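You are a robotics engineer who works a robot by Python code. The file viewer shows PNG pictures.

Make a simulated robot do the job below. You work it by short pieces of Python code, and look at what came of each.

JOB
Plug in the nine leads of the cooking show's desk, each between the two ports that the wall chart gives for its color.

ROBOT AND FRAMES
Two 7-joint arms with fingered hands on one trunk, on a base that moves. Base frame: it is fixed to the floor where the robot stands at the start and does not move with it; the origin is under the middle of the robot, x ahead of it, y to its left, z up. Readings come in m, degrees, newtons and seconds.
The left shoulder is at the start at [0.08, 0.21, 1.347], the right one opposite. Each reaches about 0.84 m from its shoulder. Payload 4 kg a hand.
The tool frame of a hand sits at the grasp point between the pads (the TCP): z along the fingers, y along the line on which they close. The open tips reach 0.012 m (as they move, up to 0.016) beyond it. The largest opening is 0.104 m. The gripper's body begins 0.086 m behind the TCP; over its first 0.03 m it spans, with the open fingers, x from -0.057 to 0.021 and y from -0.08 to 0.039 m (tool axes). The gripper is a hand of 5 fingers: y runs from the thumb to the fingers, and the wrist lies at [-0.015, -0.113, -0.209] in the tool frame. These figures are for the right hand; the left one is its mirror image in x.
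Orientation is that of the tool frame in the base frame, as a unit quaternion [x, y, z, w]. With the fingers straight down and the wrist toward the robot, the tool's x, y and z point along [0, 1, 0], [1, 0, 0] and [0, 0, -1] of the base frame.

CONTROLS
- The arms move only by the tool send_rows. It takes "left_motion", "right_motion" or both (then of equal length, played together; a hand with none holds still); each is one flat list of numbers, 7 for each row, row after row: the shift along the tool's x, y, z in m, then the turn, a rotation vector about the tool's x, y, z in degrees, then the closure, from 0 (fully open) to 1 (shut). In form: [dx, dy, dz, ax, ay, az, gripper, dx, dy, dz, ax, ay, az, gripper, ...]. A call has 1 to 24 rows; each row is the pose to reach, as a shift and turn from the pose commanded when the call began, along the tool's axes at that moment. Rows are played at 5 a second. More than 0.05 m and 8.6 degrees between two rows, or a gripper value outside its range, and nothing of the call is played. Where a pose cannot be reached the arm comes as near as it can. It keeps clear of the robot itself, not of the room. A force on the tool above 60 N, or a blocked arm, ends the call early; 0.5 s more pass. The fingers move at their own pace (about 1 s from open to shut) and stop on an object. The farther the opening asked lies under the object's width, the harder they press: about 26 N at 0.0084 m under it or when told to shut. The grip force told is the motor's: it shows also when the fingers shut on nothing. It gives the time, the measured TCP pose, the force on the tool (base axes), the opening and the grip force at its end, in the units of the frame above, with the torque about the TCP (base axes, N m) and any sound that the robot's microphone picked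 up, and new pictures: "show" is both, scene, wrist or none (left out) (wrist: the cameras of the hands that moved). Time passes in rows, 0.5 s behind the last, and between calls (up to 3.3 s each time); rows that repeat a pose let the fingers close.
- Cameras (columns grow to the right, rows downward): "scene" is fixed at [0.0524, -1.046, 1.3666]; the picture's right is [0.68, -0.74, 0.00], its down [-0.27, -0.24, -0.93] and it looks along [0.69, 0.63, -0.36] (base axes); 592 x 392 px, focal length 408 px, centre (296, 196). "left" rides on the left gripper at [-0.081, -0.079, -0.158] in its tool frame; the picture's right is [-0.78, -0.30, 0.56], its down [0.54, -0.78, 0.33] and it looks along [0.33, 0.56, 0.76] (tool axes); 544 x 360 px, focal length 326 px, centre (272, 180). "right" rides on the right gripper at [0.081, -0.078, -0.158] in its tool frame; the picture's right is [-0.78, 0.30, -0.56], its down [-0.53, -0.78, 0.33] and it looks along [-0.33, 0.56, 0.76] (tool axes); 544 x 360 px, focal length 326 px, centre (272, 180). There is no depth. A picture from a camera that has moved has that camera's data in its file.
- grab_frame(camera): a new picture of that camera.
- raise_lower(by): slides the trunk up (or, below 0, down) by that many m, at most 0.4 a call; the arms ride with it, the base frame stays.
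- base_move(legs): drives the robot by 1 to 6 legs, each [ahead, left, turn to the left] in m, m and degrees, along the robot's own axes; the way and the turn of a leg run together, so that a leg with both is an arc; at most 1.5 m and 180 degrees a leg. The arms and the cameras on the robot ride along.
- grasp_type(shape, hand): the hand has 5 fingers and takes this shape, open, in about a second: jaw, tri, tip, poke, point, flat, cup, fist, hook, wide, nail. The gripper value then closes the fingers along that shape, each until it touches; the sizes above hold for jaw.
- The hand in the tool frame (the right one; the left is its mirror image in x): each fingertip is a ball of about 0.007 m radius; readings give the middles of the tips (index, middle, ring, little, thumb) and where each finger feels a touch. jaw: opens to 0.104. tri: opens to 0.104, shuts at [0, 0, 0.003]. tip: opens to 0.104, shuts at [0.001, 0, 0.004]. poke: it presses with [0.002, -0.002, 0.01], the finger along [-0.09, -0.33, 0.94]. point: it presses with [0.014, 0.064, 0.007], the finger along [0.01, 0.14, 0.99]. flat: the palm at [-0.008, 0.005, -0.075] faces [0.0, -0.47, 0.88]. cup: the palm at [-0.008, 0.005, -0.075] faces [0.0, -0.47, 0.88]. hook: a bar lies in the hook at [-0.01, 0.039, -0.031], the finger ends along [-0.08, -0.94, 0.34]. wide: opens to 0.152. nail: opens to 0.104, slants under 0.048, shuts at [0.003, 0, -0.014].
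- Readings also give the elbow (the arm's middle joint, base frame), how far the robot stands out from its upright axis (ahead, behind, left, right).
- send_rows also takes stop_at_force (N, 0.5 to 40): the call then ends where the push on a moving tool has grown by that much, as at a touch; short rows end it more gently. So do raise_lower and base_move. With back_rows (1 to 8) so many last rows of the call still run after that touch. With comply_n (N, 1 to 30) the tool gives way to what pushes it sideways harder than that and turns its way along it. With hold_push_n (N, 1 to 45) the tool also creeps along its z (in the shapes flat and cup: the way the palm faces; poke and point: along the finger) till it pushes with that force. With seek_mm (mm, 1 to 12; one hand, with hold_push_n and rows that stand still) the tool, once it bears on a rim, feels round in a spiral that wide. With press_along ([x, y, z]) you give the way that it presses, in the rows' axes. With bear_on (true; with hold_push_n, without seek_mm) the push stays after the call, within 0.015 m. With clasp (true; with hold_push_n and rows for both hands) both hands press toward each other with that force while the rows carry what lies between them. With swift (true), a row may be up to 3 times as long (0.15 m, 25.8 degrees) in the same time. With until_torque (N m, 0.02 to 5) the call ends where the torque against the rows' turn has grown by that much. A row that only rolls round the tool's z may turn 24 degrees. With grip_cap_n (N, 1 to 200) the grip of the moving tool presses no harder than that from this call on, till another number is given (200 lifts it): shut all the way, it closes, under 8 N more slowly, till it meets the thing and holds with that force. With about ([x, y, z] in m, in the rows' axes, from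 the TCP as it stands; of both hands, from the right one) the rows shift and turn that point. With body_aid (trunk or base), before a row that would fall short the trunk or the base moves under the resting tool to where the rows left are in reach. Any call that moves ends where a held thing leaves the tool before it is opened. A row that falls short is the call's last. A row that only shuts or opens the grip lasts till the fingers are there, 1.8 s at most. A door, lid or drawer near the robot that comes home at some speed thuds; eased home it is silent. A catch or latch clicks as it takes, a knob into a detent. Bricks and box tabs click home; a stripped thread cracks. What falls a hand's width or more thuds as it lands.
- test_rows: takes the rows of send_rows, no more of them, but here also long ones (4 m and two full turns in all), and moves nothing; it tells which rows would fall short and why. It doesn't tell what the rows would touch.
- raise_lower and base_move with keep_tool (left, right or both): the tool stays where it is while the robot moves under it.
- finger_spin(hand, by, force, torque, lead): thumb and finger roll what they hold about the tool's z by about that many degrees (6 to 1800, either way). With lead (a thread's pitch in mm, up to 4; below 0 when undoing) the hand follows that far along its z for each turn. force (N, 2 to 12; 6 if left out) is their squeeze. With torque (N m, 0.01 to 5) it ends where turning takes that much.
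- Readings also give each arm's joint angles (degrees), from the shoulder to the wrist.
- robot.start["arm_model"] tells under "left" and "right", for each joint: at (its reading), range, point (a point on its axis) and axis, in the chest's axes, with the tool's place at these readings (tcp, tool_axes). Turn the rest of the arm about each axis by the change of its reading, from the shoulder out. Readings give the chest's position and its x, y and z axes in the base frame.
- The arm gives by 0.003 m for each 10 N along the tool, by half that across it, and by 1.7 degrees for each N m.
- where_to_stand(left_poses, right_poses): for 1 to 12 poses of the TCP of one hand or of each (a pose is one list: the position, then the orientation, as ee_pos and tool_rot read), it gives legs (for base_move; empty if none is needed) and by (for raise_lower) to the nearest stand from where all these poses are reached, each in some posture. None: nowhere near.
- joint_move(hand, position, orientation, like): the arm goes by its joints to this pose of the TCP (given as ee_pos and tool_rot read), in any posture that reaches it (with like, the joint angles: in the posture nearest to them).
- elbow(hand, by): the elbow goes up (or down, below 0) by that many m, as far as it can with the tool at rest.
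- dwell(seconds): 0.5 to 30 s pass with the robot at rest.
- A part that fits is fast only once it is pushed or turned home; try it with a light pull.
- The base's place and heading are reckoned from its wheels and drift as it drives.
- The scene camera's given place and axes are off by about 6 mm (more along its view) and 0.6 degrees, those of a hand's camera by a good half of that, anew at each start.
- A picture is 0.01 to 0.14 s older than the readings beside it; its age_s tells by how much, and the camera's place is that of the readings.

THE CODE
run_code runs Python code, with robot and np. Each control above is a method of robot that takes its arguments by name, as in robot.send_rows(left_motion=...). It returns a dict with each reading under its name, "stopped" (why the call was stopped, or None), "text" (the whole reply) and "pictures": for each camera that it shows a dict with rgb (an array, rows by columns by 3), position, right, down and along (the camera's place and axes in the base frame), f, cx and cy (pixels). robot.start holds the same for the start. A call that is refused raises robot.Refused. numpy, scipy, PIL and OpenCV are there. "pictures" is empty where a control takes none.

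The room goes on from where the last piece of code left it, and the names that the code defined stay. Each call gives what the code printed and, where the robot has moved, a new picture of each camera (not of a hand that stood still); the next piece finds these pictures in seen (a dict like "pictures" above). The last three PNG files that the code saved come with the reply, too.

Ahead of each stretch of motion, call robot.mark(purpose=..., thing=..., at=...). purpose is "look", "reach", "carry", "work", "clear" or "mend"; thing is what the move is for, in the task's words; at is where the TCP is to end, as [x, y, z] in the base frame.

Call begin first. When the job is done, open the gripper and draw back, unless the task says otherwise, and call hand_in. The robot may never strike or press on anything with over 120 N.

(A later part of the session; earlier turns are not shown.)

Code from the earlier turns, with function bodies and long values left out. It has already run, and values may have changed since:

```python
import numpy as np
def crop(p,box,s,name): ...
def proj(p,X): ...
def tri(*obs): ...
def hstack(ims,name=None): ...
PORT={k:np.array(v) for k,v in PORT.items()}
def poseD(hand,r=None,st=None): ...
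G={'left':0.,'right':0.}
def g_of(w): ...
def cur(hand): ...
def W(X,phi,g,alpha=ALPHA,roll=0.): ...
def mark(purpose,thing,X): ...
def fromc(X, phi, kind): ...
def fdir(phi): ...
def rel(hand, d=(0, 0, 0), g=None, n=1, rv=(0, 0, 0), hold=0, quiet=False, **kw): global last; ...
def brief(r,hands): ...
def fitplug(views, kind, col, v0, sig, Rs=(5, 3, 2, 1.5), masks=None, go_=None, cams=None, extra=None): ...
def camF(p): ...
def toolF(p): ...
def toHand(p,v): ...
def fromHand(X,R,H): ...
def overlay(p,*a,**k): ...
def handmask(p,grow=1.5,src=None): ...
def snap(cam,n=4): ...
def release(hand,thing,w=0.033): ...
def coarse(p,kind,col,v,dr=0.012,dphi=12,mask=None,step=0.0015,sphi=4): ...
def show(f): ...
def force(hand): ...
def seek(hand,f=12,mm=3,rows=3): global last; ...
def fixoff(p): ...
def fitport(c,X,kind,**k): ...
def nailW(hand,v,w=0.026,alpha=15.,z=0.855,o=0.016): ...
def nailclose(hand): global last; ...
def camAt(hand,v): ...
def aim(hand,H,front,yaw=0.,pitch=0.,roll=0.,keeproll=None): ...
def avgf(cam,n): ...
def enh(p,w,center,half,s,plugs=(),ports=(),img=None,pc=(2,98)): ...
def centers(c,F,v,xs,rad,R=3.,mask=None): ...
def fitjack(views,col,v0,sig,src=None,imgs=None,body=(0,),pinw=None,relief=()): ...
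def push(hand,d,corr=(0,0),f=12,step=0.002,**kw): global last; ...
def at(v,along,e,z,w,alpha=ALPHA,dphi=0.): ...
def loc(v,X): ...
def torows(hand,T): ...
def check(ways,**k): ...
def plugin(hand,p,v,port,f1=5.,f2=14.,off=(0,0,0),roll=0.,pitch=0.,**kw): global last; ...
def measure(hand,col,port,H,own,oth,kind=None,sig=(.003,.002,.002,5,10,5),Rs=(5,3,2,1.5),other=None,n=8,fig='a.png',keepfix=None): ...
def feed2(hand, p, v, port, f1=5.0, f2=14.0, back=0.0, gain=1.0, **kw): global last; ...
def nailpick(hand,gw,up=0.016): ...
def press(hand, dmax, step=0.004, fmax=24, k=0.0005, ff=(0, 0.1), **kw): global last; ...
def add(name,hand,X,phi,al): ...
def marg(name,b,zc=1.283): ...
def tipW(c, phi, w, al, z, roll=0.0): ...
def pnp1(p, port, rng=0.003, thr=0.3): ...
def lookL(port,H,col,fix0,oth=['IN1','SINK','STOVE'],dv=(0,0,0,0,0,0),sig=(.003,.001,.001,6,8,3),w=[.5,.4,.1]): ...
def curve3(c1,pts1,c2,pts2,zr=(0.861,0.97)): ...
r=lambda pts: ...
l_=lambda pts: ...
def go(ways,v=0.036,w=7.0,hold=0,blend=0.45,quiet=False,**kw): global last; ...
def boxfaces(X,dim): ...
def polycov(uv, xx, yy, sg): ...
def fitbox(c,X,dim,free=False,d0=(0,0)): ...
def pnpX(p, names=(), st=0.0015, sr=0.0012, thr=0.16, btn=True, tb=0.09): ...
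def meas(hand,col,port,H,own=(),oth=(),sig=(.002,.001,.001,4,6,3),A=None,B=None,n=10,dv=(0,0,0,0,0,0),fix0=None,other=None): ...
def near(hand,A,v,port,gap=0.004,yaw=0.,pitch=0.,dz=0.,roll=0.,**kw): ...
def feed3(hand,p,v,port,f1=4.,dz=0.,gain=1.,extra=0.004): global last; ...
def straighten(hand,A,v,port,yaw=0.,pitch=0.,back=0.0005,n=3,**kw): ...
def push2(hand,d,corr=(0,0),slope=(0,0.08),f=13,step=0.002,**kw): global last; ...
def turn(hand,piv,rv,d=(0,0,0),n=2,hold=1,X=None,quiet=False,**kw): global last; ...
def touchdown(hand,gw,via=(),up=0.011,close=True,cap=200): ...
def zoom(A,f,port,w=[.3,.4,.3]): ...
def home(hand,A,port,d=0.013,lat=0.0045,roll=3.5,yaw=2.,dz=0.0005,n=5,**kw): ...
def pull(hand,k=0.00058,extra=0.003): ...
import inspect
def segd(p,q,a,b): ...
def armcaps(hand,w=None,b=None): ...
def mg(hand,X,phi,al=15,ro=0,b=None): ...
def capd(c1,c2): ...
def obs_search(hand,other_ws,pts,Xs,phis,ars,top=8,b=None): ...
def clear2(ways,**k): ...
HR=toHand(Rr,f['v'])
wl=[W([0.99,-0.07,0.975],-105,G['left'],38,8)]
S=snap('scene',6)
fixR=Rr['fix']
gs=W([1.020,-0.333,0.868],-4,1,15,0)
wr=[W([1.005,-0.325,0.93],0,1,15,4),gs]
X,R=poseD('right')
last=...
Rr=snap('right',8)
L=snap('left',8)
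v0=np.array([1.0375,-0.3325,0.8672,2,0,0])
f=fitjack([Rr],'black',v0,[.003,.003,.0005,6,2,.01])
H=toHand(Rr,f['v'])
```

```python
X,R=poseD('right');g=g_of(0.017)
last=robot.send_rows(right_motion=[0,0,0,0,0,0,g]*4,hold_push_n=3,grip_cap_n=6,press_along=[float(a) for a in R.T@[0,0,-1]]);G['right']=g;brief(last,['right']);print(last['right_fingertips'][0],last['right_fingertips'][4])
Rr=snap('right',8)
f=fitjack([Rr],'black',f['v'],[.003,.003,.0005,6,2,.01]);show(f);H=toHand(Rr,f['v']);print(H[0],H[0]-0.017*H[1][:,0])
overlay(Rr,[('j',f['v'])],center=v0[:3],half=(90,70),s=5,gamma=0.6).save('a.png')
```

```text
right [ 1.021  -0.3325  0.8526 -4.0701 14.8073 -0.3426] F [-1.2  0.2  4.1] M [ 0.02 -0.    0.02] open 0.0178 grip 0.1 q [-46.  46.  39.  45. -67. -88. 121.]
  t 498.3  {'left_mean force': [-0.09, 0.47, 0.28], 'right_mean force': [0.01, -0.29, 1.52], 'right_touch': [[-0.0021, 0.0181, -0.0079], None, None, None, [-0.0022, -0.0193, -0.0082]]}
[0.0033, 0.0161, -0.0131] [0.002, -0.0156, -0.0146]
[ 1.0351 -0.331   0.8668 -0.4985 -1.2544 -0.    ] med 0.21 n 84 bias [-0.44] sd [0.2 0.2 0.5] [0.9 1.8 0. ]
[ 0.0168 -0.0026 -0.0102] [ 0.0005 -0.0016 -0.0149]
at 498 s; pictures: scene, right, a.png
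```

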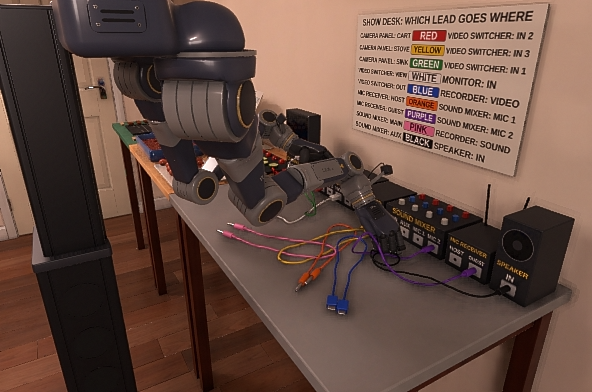

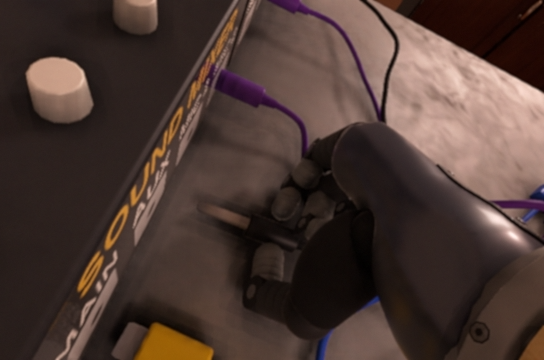

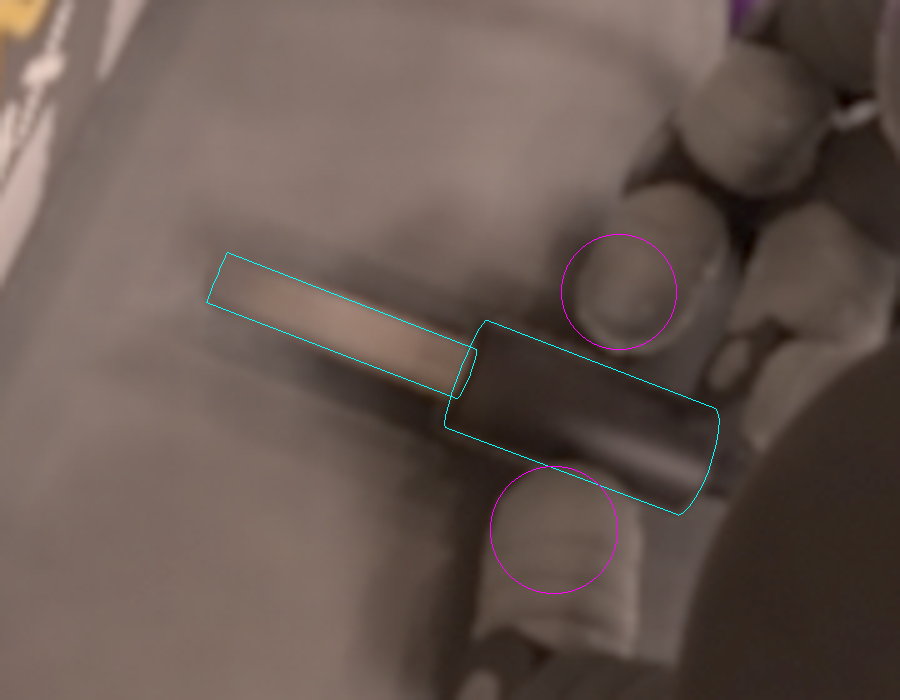

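```python
nailclose('right')
Rr=snap('right',8);f=fitjack([Rr],'black',f['v'],[.002,.002,.0005,5,2,.01]);show(f);HR=toHand(Rr,f['v']);print(HR[0],HR[0]-0.017*HR[1][:,0])
pre=aim('right',HR,PORT['AUX']-[0.044,0,0],keeproll=8);print(np.round(pre,3))
mark('carry','second black lead plug to SOUND MIXER AUX',pre)
go({'right':[cur('right')+[0,0.002,0.012,0,0,0,0],pre]},v=0.012,hold=3,grip_cap_n=200)
A,B,f=meas('right','black','AUX',HR,own=['AUX','MIC1','MAIN'],oth=['SOUND','MAIN','AUX','MIC1'],fix0=fixR,n=14)
```

```text
right [ 1.0207 -0.3323  0.8522 -4.0701 14.8073 -0.3426] F [-0.4  0.7  4.1] M [ 0.01  0.03 -0.03] open 0.0101 grip 5.7 q [-46.  46.  39.  45. -67. -88. 121.]
  t 499.8  {'left_mean force': [0.19, 0.11, -0.02], 'right_mean force': [0.08, 0.43, 2.58], 'right_touch': [[0.0023, 0.0089, -0.0126], None, None, None, [0.0023, -0.0091, -0.014]]}
  tips [0.0037, 0.011, -0.0139] [0.0033, -0.0124, -0.0152]
[ 1.0354 -0.3322  0.8667 -0.8549 -1.8506 -0.    ] med 0.21 n 53 bias [-0.3] sd [0.2 0.3 0.5] [0.9 1.8 0. ]
[ 0.0174 -0.0013 -0.0103] [ 0.0011 -0.0004 -0.0152]
[ 1.027 -0.312  0.869 -3.187 16.169  8.     1.   ]
right [ 1.0258 -0.3132  0.8697 -3.3823 16.2748  8.431 ] F [0.1 0.  0.5] M [ 0.04  0.   -0.01] open 0.0074 grip 12.6 q [-48.  46.  42.  53. -60. -87. 117.]
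  t 502.2  {'left_mean force': [0.06, -0.15, 0.09], 'right_mean force': [0.0, 0.06, -0.15], 'right_touch': [[0.0037, 0.0058, -0.0141], None, None, None, [0.0013, -0.0076, -0.0145]]}
pnpX right ['AUX', 'MIC1'] fix [-1.2 -0.6 -0.9] [-0.    0.01  0.02] res [0.13 0.13]
pnpX left ['SOUND', 'MAIN', 'AUX', 'MIC1'] fix [-1.5 -1.4 -0. ] [-0.03  0.01  0.  ] res [0.17 0.18 0.11 0.21]
[ 0.4  0.5  0.3  0.2 -0.1 -0.3 -0.1  0.1  0.2 -0.1 -0.1 -0.1 -0. ]
[ 1.0397 -0.3144  0.8846  1.8206  1.3776  8.3719] med 0.16 n 71 bias [0.08] sd [0.3 0.3 0.8] [0.6 1.6 0. ]
pred [ 1.0405 -0.3156  0.8843  0.0595  0.1093  8.3719]  tip-port mm [-15.3   0.4   1.1]
at 502 s; pictures: scene, right, a.png
```

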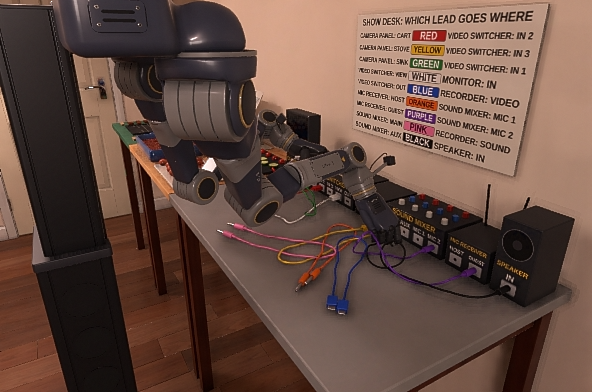

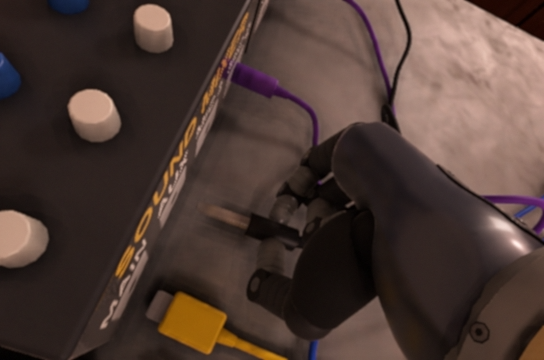

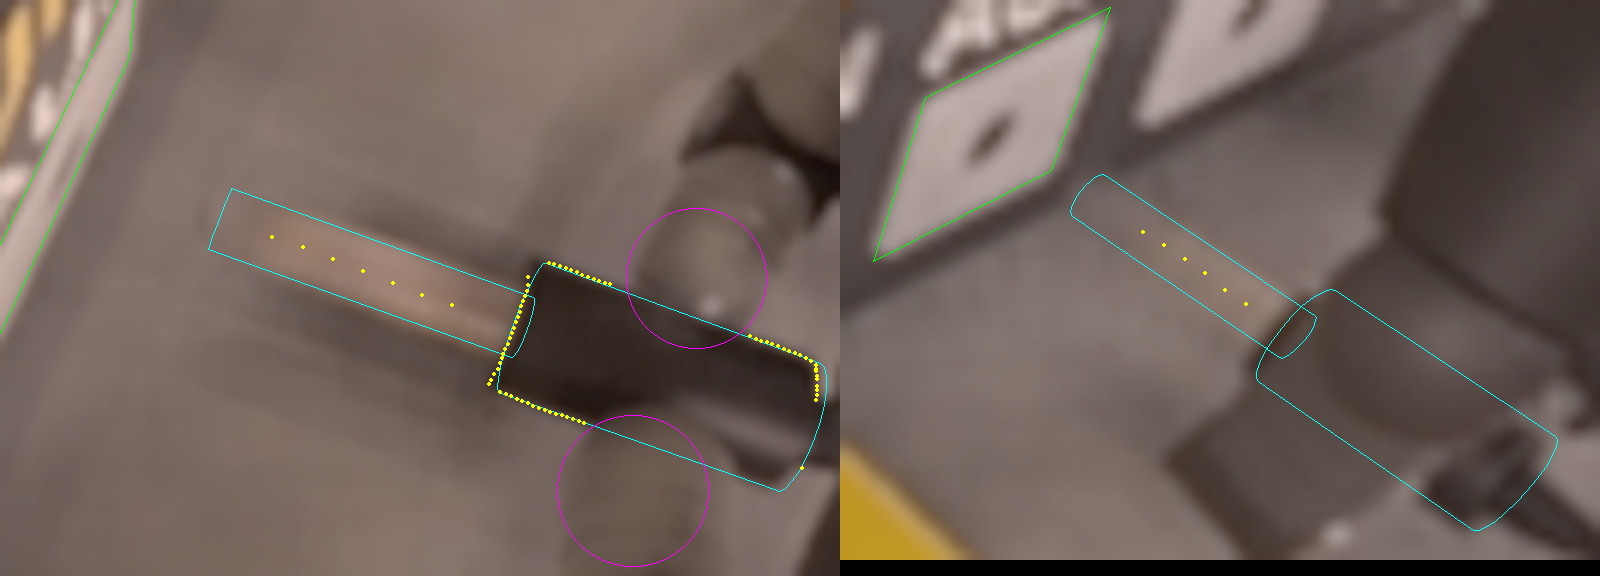

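```python
mark('work','black lead plug into SOUND MIXER AUX',pre+[0.044,0,0,0,0,0,0])
HR=feed3('right',A,f['v'],'AUX',f1=5,gain=0.8)
A,B,f=meas('right','black','AUX',HR,own=[],oth=['SOUND','MAIN','MIC1'],n=10,fix0=A['fix'])
```

```text
right [ 1.0495 -0.3123  0.8684 -3.3711 16.3874  8.4503] F [-1.2  0.4  1.5] M [ 0.   -0.01  0.04] open 0.0068 grip 21.0 q [-43.  50.  40.  44. -62. -85. 118.]
  t 504.7 stopped in row 8 (right hand): the force on the tool changed by as much as was asked; the commanded pose now lies on the row's line, as far along as the tool got {'right_touch': [[0.0038, 0.0061, -0.0137], None, None, None, [0.0008, -0.0067, -0.0148]]}
pnpX right [] fix [0. 0. 0.] [0. 0. 0.] res []
pnpX left ['SOUND', 'MAIN'] fix [-1.7 -1.4  0.4] [-0.02  0.01 -0.01] res [0.08 0.09]
[ 0.1  0.2  0.1 -0.2  0.1 -0.2  0.4 -0.  -0.2]
[ 1.0615 -0.3139  0.8839  3.229   3.8106  8.3201] med 0.13 n 55 bias [0.07] sd [0.3 0.3 0.8] [0.7 1.8 0. ]
pred [ 1.0638 -0.3138  0.8828  1.7085  1.5868  8.3201]  tip-port mm [6.4 1.6 1.7]
at 505 s; pictures: scene, right, a.png
```

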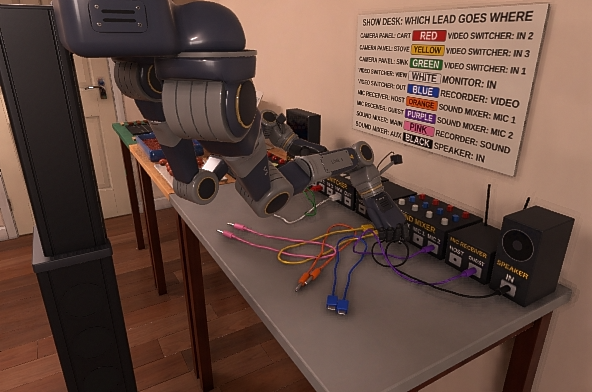

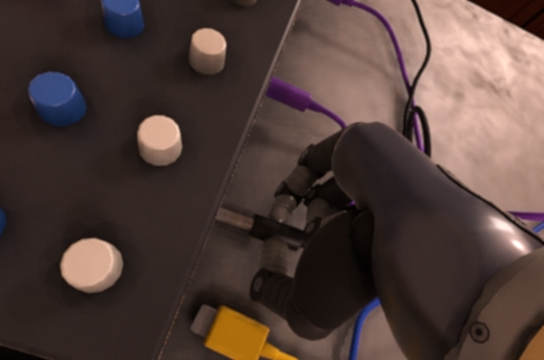

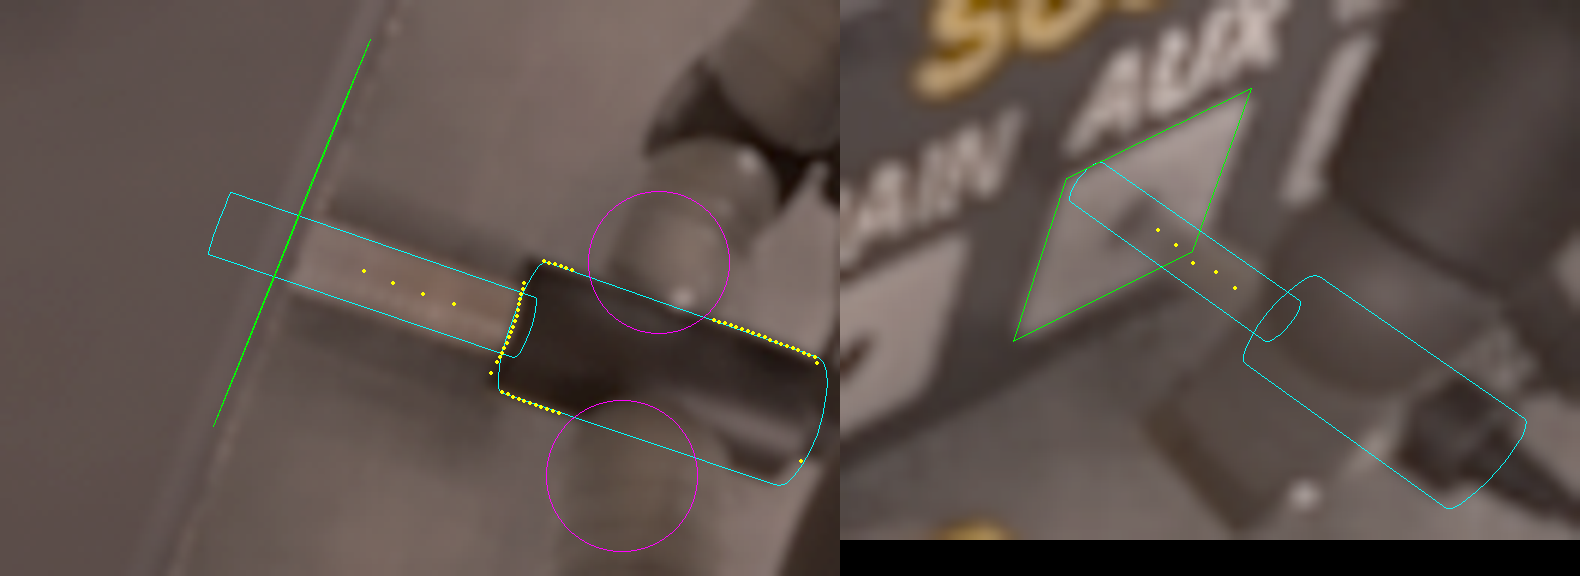

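```python
rel('right',(0.003,0.0015,0.0012),n=1)
h=press('right',0.030,step=0.004,fmax=21)
B3=snap('left',10);B3['fix']=B['fix'];overlay(B3,[],center=PORT['AUX']-[0.015,0,0],half=(40,30),s=11,gamma=0.55,ports=['AUX','MAIN']).save('a.png')
```

```text
right [ 1.0516 -0.3121  0.8699 -3.168  16.1844  8.383 ] F [-2.7  2.1  0.3] M [-0.02 -0.06  0.  ] open 0.0075 grip 21.2 q [-43.  51.  40.  44. -62. -85. 118.]
  t 505.3  {'right_touch': [[0.0032, 0.0059, -0.0146], None, None, None, [0.0003, -0.0082, -0.0148]]}
  s 4 corr [1.  0.6] went [ 2.   0.5 -1.1] F [-6.8 -0.1  0.1] M [ 0.01 -0.09  0.03] 0.0075 None None
  s 8 corr [-0.1  0.5] went [ 4.9 -0.9 -0.7] F [-3.8  1.4 -0.5] M [ 0.01 -0.06 -0.02] 0.0075 None None
  s 12 corr [0.7 0.2] went [ 9.   0.4 -0.6] F [-6.8 -0.1 -0.5] M [ 0.03 -0.09 -0.06] 0.0075 None None
  s 16 corr [-0.1  0.2] went [ 9.9  1.3 -1.1] F [-11.9   0.3   0.3] M [-0.   -0.14 -0.07] 0.0076 None None
  s 20 corr [0.2 0.6] went [17.3  1.3 -0.4] F [-9.4 -0.1 -0.2] M [-0.01 -0.15  0.  ] 0.0076 None None
  s 24 corr [-0.1  0.3] went [19.9  1.8  0. ] F [-9.  -0.8 -0.4] M [ 0.   -0.15  0.03] 0.0076 snap None
at 509 s; pictures: scene, right, a.png
```

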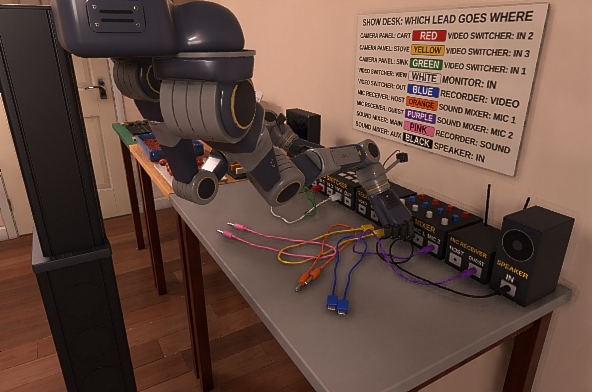

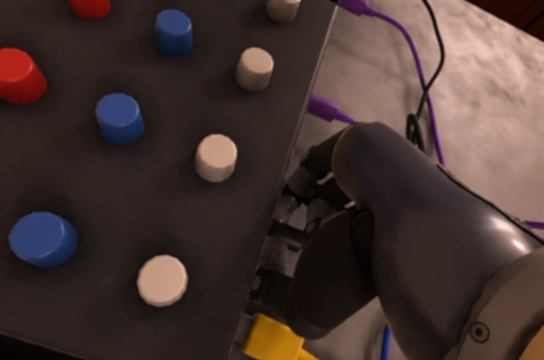

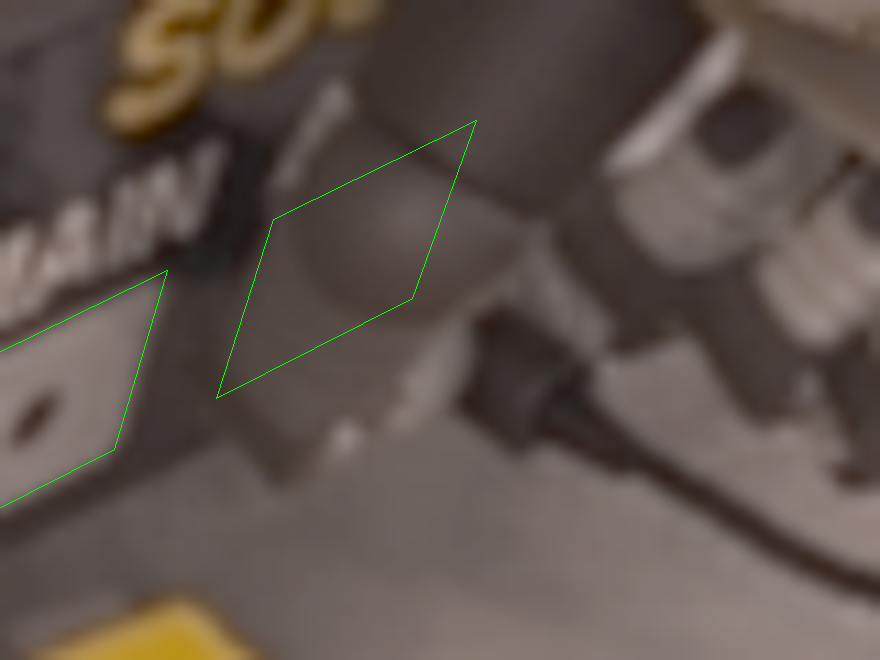

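```python
ok=pull('right');print(ok)
if not last.get('heard'): release('right','black lead plug in AUX',0.023)
c=cur('right');g=G['right']
wr=[c+[-0.012,0,0.03,0,0,0,0],W([1.0,-0.31,0.985],10,g,18,5),W([0.94,-0.30,1.02],65,g,25,-8),W([0.93,-0.24,1.01],120,g,35,-20)]
wl=[W([0.96,0.06,1.02],-100,G['left'],30,5),W([0.93,0.13,1.02],-80,G['left'],30,0)]
check({'left':wl,'right':wr});clear2({'left':wl,'right':wr})
cL=camAt('left',wl[-1]);print(np.round(cL['position'],3),[np.round(proj(cL,np.array(p))).tolist() for p in ([1.02,0.1,0.87],[1.06,0.12,0.87],PORT['IN1'],[0.95,-0.05,0.88])])
cR=camAt('right',wr[-1]);print(np.round(cR['position'],3),[np.round(proj(cR,np.array(p))).tolist() for p in ([1.02,0.1,0.87],[1.06,0.12,0.87],PORT['IN1'],[0.95,-0.05,0.88])])
```

```text
pull from -9.0 to [ 3.1  2.  -3.2] moved mm -2.0 None
True
22 rows: ['every row is in reach']
arm-arm clearance cm [9, 11, 13, 16, 17, 18, 20, 21, 22, 23, 24, 25, 26, 27, 29, 29, 29, 29, 29, 29, 29, 29]
[0.856 0.124 1.198] [[302.0, 220.0], [279.0, 192.0], [272.0, 169.0], [469.0, 255.0]]
[ 0.822 -0.336  1.155] [[153.0, 152.0], [169.0, 140.0], [180.0, 128.0], [158.0, 215.0]]
at 511 s; pictures: scene, right
```

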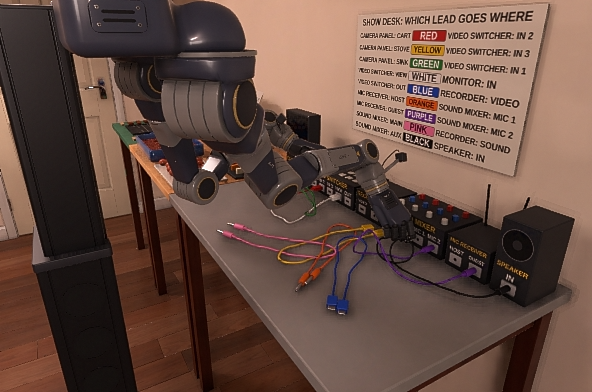

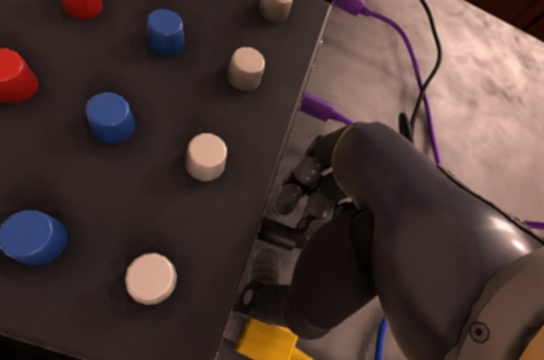

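```python
wl=[W([0.96,0.07,1.02],-92,G['left'],30,5),W([0.955,0.17,1.02],-55,G['left'],30,0)]
cL=camAt('left',wl[-1]);print(np.round(cL['position'],3),[np.round(proj(cL,np.array(p))).tolist() for p in ([1.02,0.1,0.87],[1.06,0.12,0.87],PORT['IN1'],[0.95,-0.05,0.88])])
if check({'left':wl,'right':wr}):
    mark('mend','green lead plug, out of IN 1',[1.04,0.11,0.88])
    go({'left':wl,'right':wr})
    L=snap('left',12);Rr=snap('right',12);S=snap('scene',8)
    pnpX(L,['IN1','IN3','OUT','VIDEO'],thr=0.2);pnpX(Rr,['IN1','IN3','OUT','STOVE'],thr=0.2)
    hstack([overlay(L,[],center=[1.03,0.1,0.88],half=(80,70),s=6,gamma=0.6),overlay(Rr,[],center=[1.03,0.1,0.88],half=(50,45),s=9,gamma=0.6)],'a.png')
    crop(np.clip(255*(S['rgb']/255.)**0.7,0,255).astype(np.uint8),(270,190,530,340),6,'b.png')
```

```text
[0.89  0.133 1.198] [[373.0, 263.0], [359.0, 224.0], [361.0, 197.0], [563.0, 397.0]]
22 rows: ['every row is in reach']
left [  0.9531   0.1685   1.0205 -55.2378  30.0126   0.0828] F [ 0.1  0.  -0.5] M [0.02 0.03 0.01] open 0.0278 grip 0.1 q [ 38.  27.   8.  99.  27. -89.   8.]
right [  0.9297  -0.2396   1.0118 120.1159  34.6666 -19.7119] F [ 0.6 -0.2  0.1] M [-0.    0.04  0.01] open 0.0222 grip 0.0 q [-39.  18.  41. 100.  45. -80. -23.]
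  t 516.6  
pnpX left ['IN1', 'IN3', (0, 0), (0, 1), (0, 2), (0, 3), (1, 0), (1, 1), (1, 2), (1, 3)] fix [ 0.  -1.4 -0.3] [-0.04  0.01  0.04] res [0.33 0.09 0.1  0.15 0.15 0.25 0.17 0.13 0.09 0.15]
pnpX right ['IN1', 'OUT', 'STOVE', (0, 0)] fix [ 0.6 -0.2  0.8] [-0.01 -0.02  0.01] res [0.09 0.1  0.02 0.12]
at 517 s; pictures: scene, right, left, a.png, b.png
```

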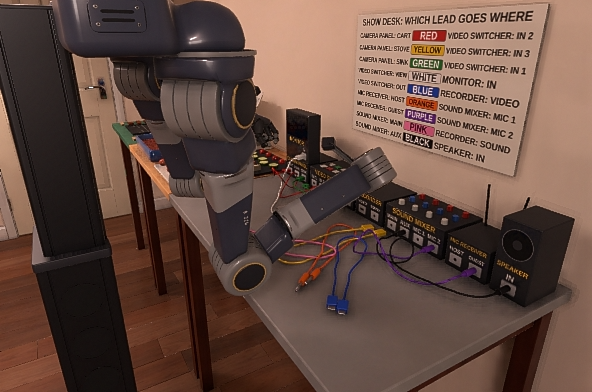

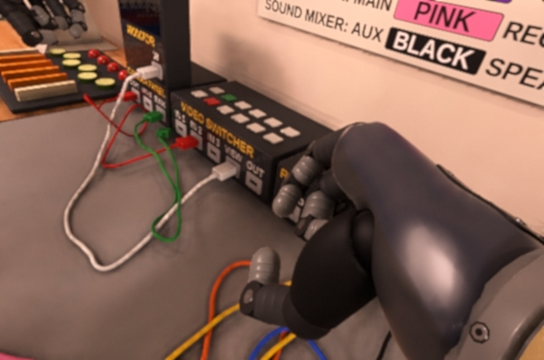

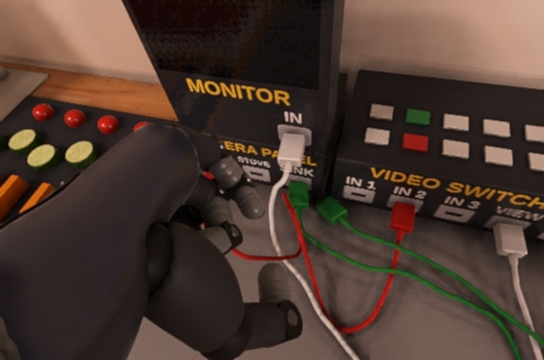

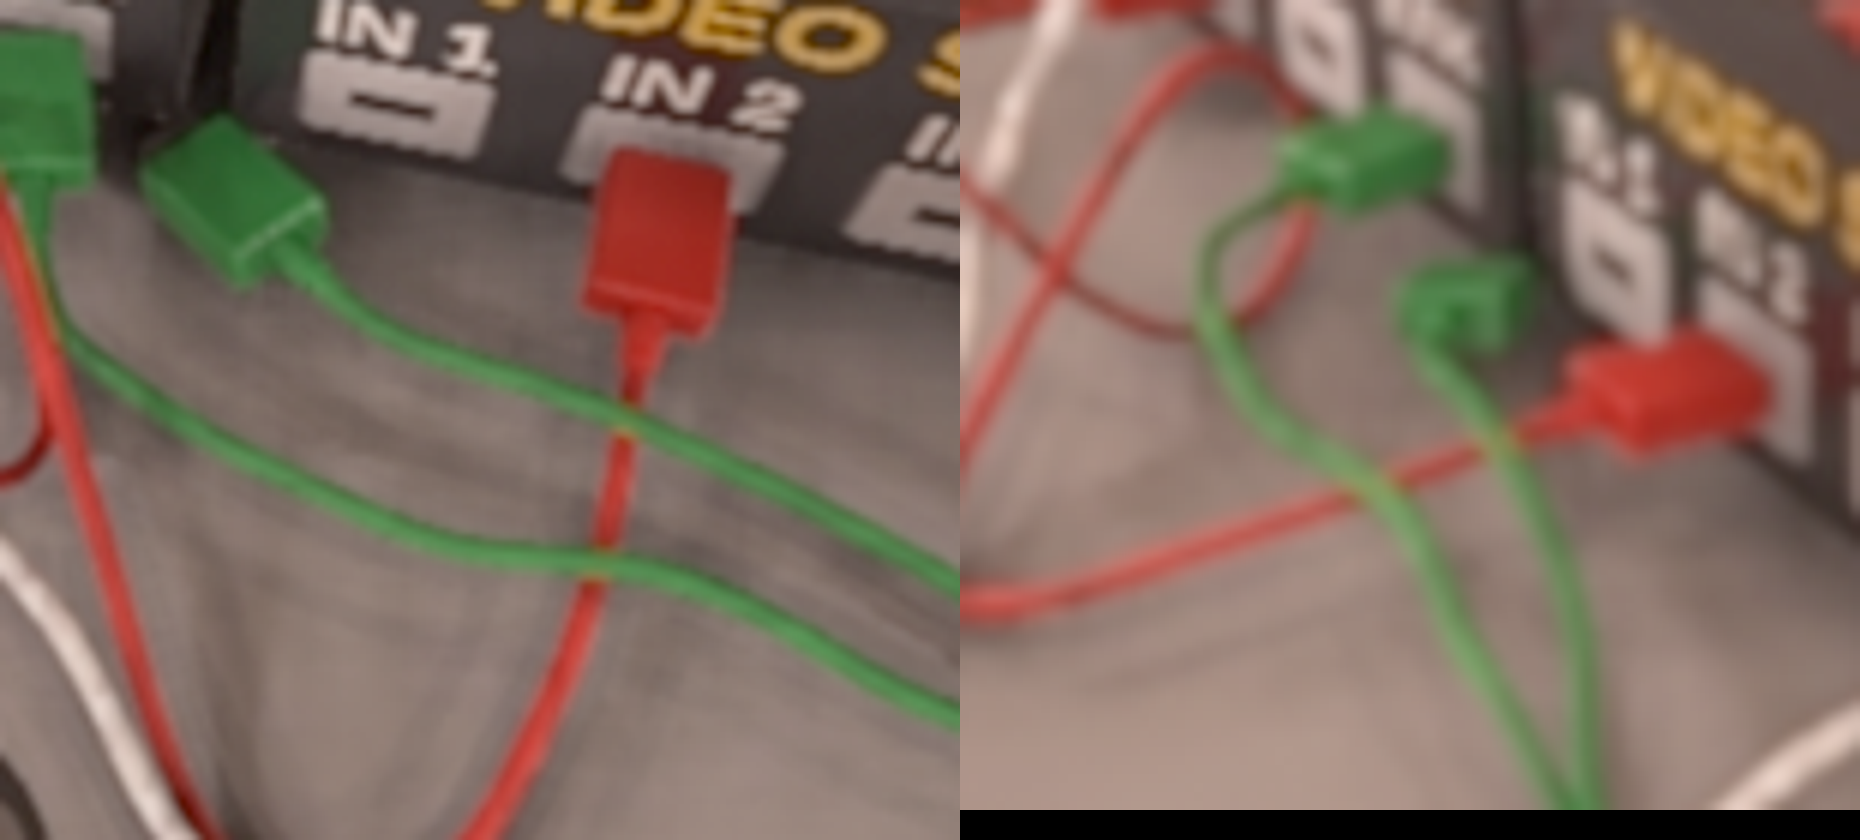

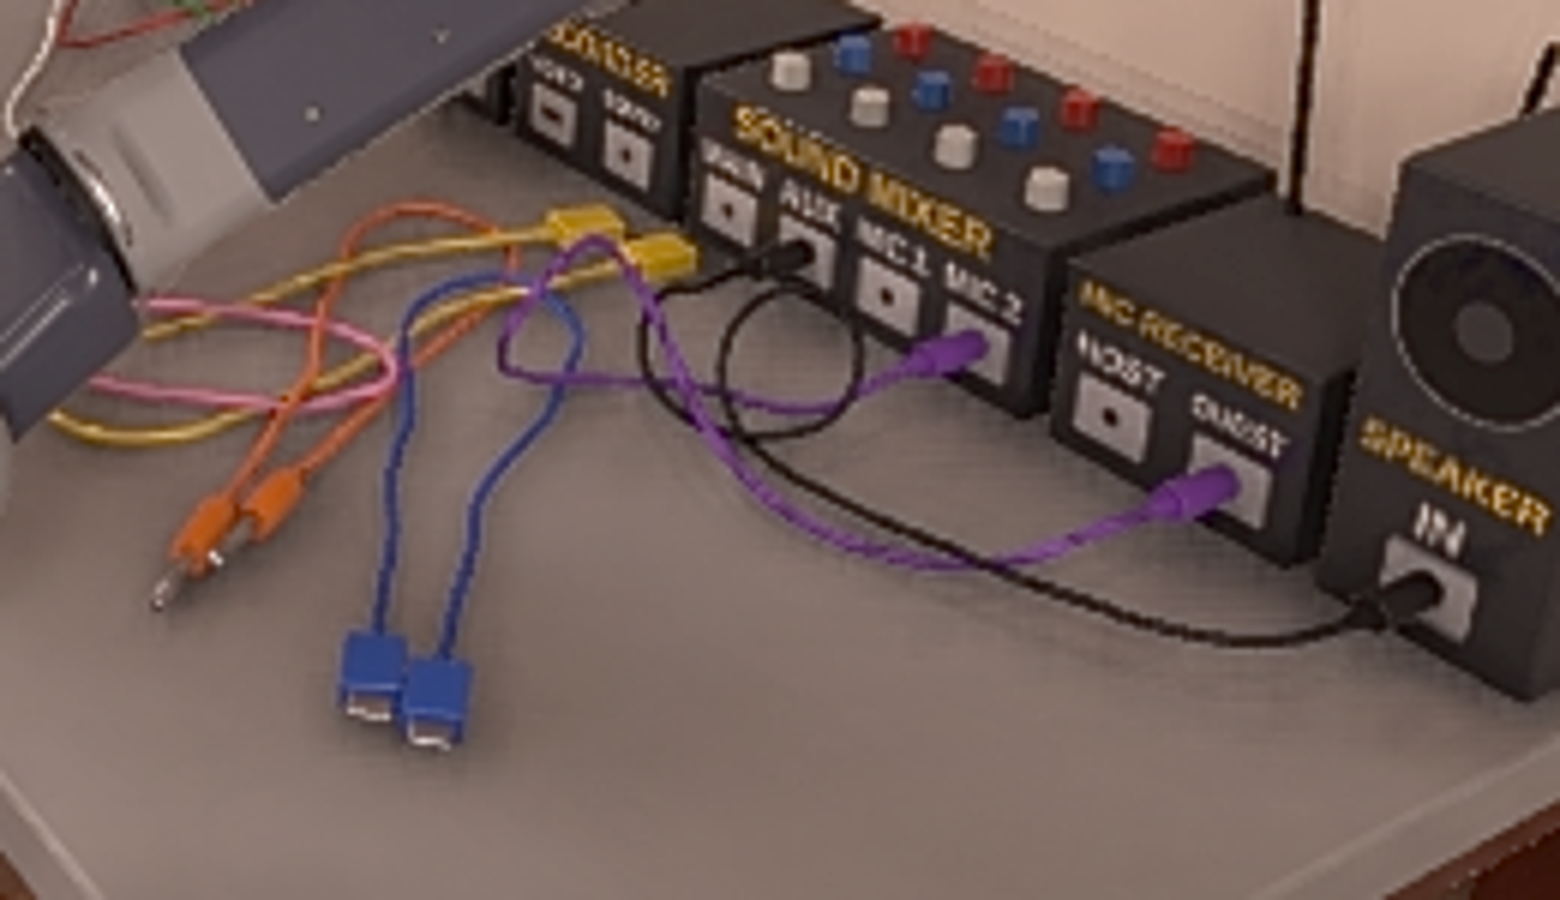

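```python
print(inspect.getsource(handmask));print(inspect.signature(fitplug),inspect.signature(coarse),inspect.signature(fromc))
cL,cR=camF(L),camF(Rr);uL=proj(cL,np.array([1.03,0.1,0.88]));uR=proj(cR,np.array([1.03,0.1,0.88]));oL=(int(uL[0]-80),int(uL[1]-70));oR=(int(uR[0]-50),int(uR[1]-45))
Bk,e=tri((cL,oL[0]+285/6-.5,oL[1]+252/6-.5),(cR,oR[0]+(1452-960)/9-.5,oR[1]+318/9-.5));print(Bk,e)
vg=np.array([*(Bk+0.029*fdir(38)-[0,0,0.004]),38,-8,0])
f=fitplug([L,Rr],'h','green',vg,[.003,.003,.003,8,8,8],masks=[handmask(L),handmask(Rr)]);show(f);vg=f['v']
hstack([overlay(L,[('h',vg)],center=vg[:3],half=(45,40),s=9,gamma=0.6,pts=f['pts'][0]),overlay(Rr,[('h',vg)],center=vg[:3],half=(28,25),s=14,gamma=0.6,pts=f['pts'][1])],'a.png')
```

```text
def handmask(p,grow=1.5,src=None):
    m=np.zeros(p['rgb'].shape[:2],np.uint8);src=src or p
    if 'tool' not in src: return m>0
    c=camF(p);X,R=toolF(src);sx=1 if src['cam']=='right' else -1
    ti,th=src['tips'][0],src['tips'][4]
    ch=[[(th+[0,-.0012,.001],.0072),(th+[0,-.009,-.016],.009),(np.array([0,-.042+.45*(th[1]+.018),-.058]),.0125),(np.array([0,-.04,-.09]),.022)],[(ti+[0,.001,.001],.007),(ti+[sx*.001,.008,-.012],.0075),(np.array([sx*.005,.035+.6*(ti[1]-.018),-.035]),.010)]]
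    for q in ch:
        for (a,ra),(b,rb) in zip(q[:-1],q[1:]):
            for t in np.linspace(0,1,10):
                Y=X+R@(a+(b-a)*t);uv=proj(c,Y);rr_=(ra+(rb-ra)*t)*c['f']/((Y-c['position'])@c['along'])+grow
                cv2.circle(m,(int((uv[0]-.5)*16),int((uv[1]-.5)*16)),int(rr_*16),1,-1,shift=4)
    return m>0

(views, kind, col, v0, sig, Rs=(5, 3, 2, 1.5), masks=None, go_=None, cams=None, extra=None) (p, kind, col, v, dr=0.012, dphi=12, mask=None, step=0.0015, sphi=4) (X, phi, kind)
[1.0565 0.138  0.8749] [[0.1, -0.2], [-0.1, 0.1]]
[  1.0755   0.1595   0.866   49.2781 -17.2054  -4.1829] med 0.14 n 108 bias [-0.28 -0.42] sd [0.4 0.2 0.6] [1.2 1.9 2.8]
at 517 s; pictures: a.png
```

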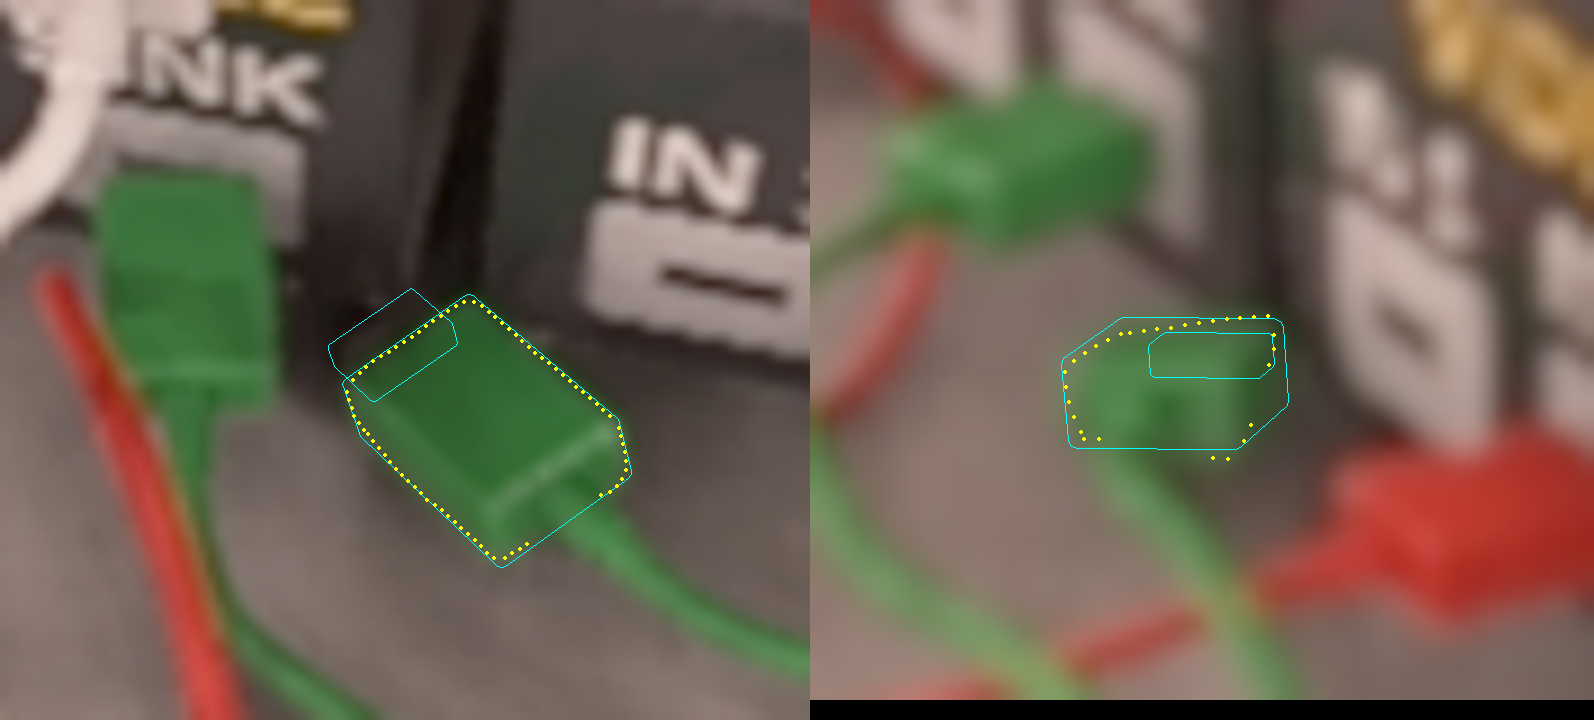

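```python
crop(np.clip(255*(L['rgb']/255.)**0.6,0,255).astype(np.uint8),(244,130,544,360),5,'a.png')
crop(np.clip(255*(Rr['rgb']/255.)**0.6,0,255).astype(np.uint8),(40,50,280,290),5,'b.png')
```

```text
at 517 s; pictures: a.png, b.png
```

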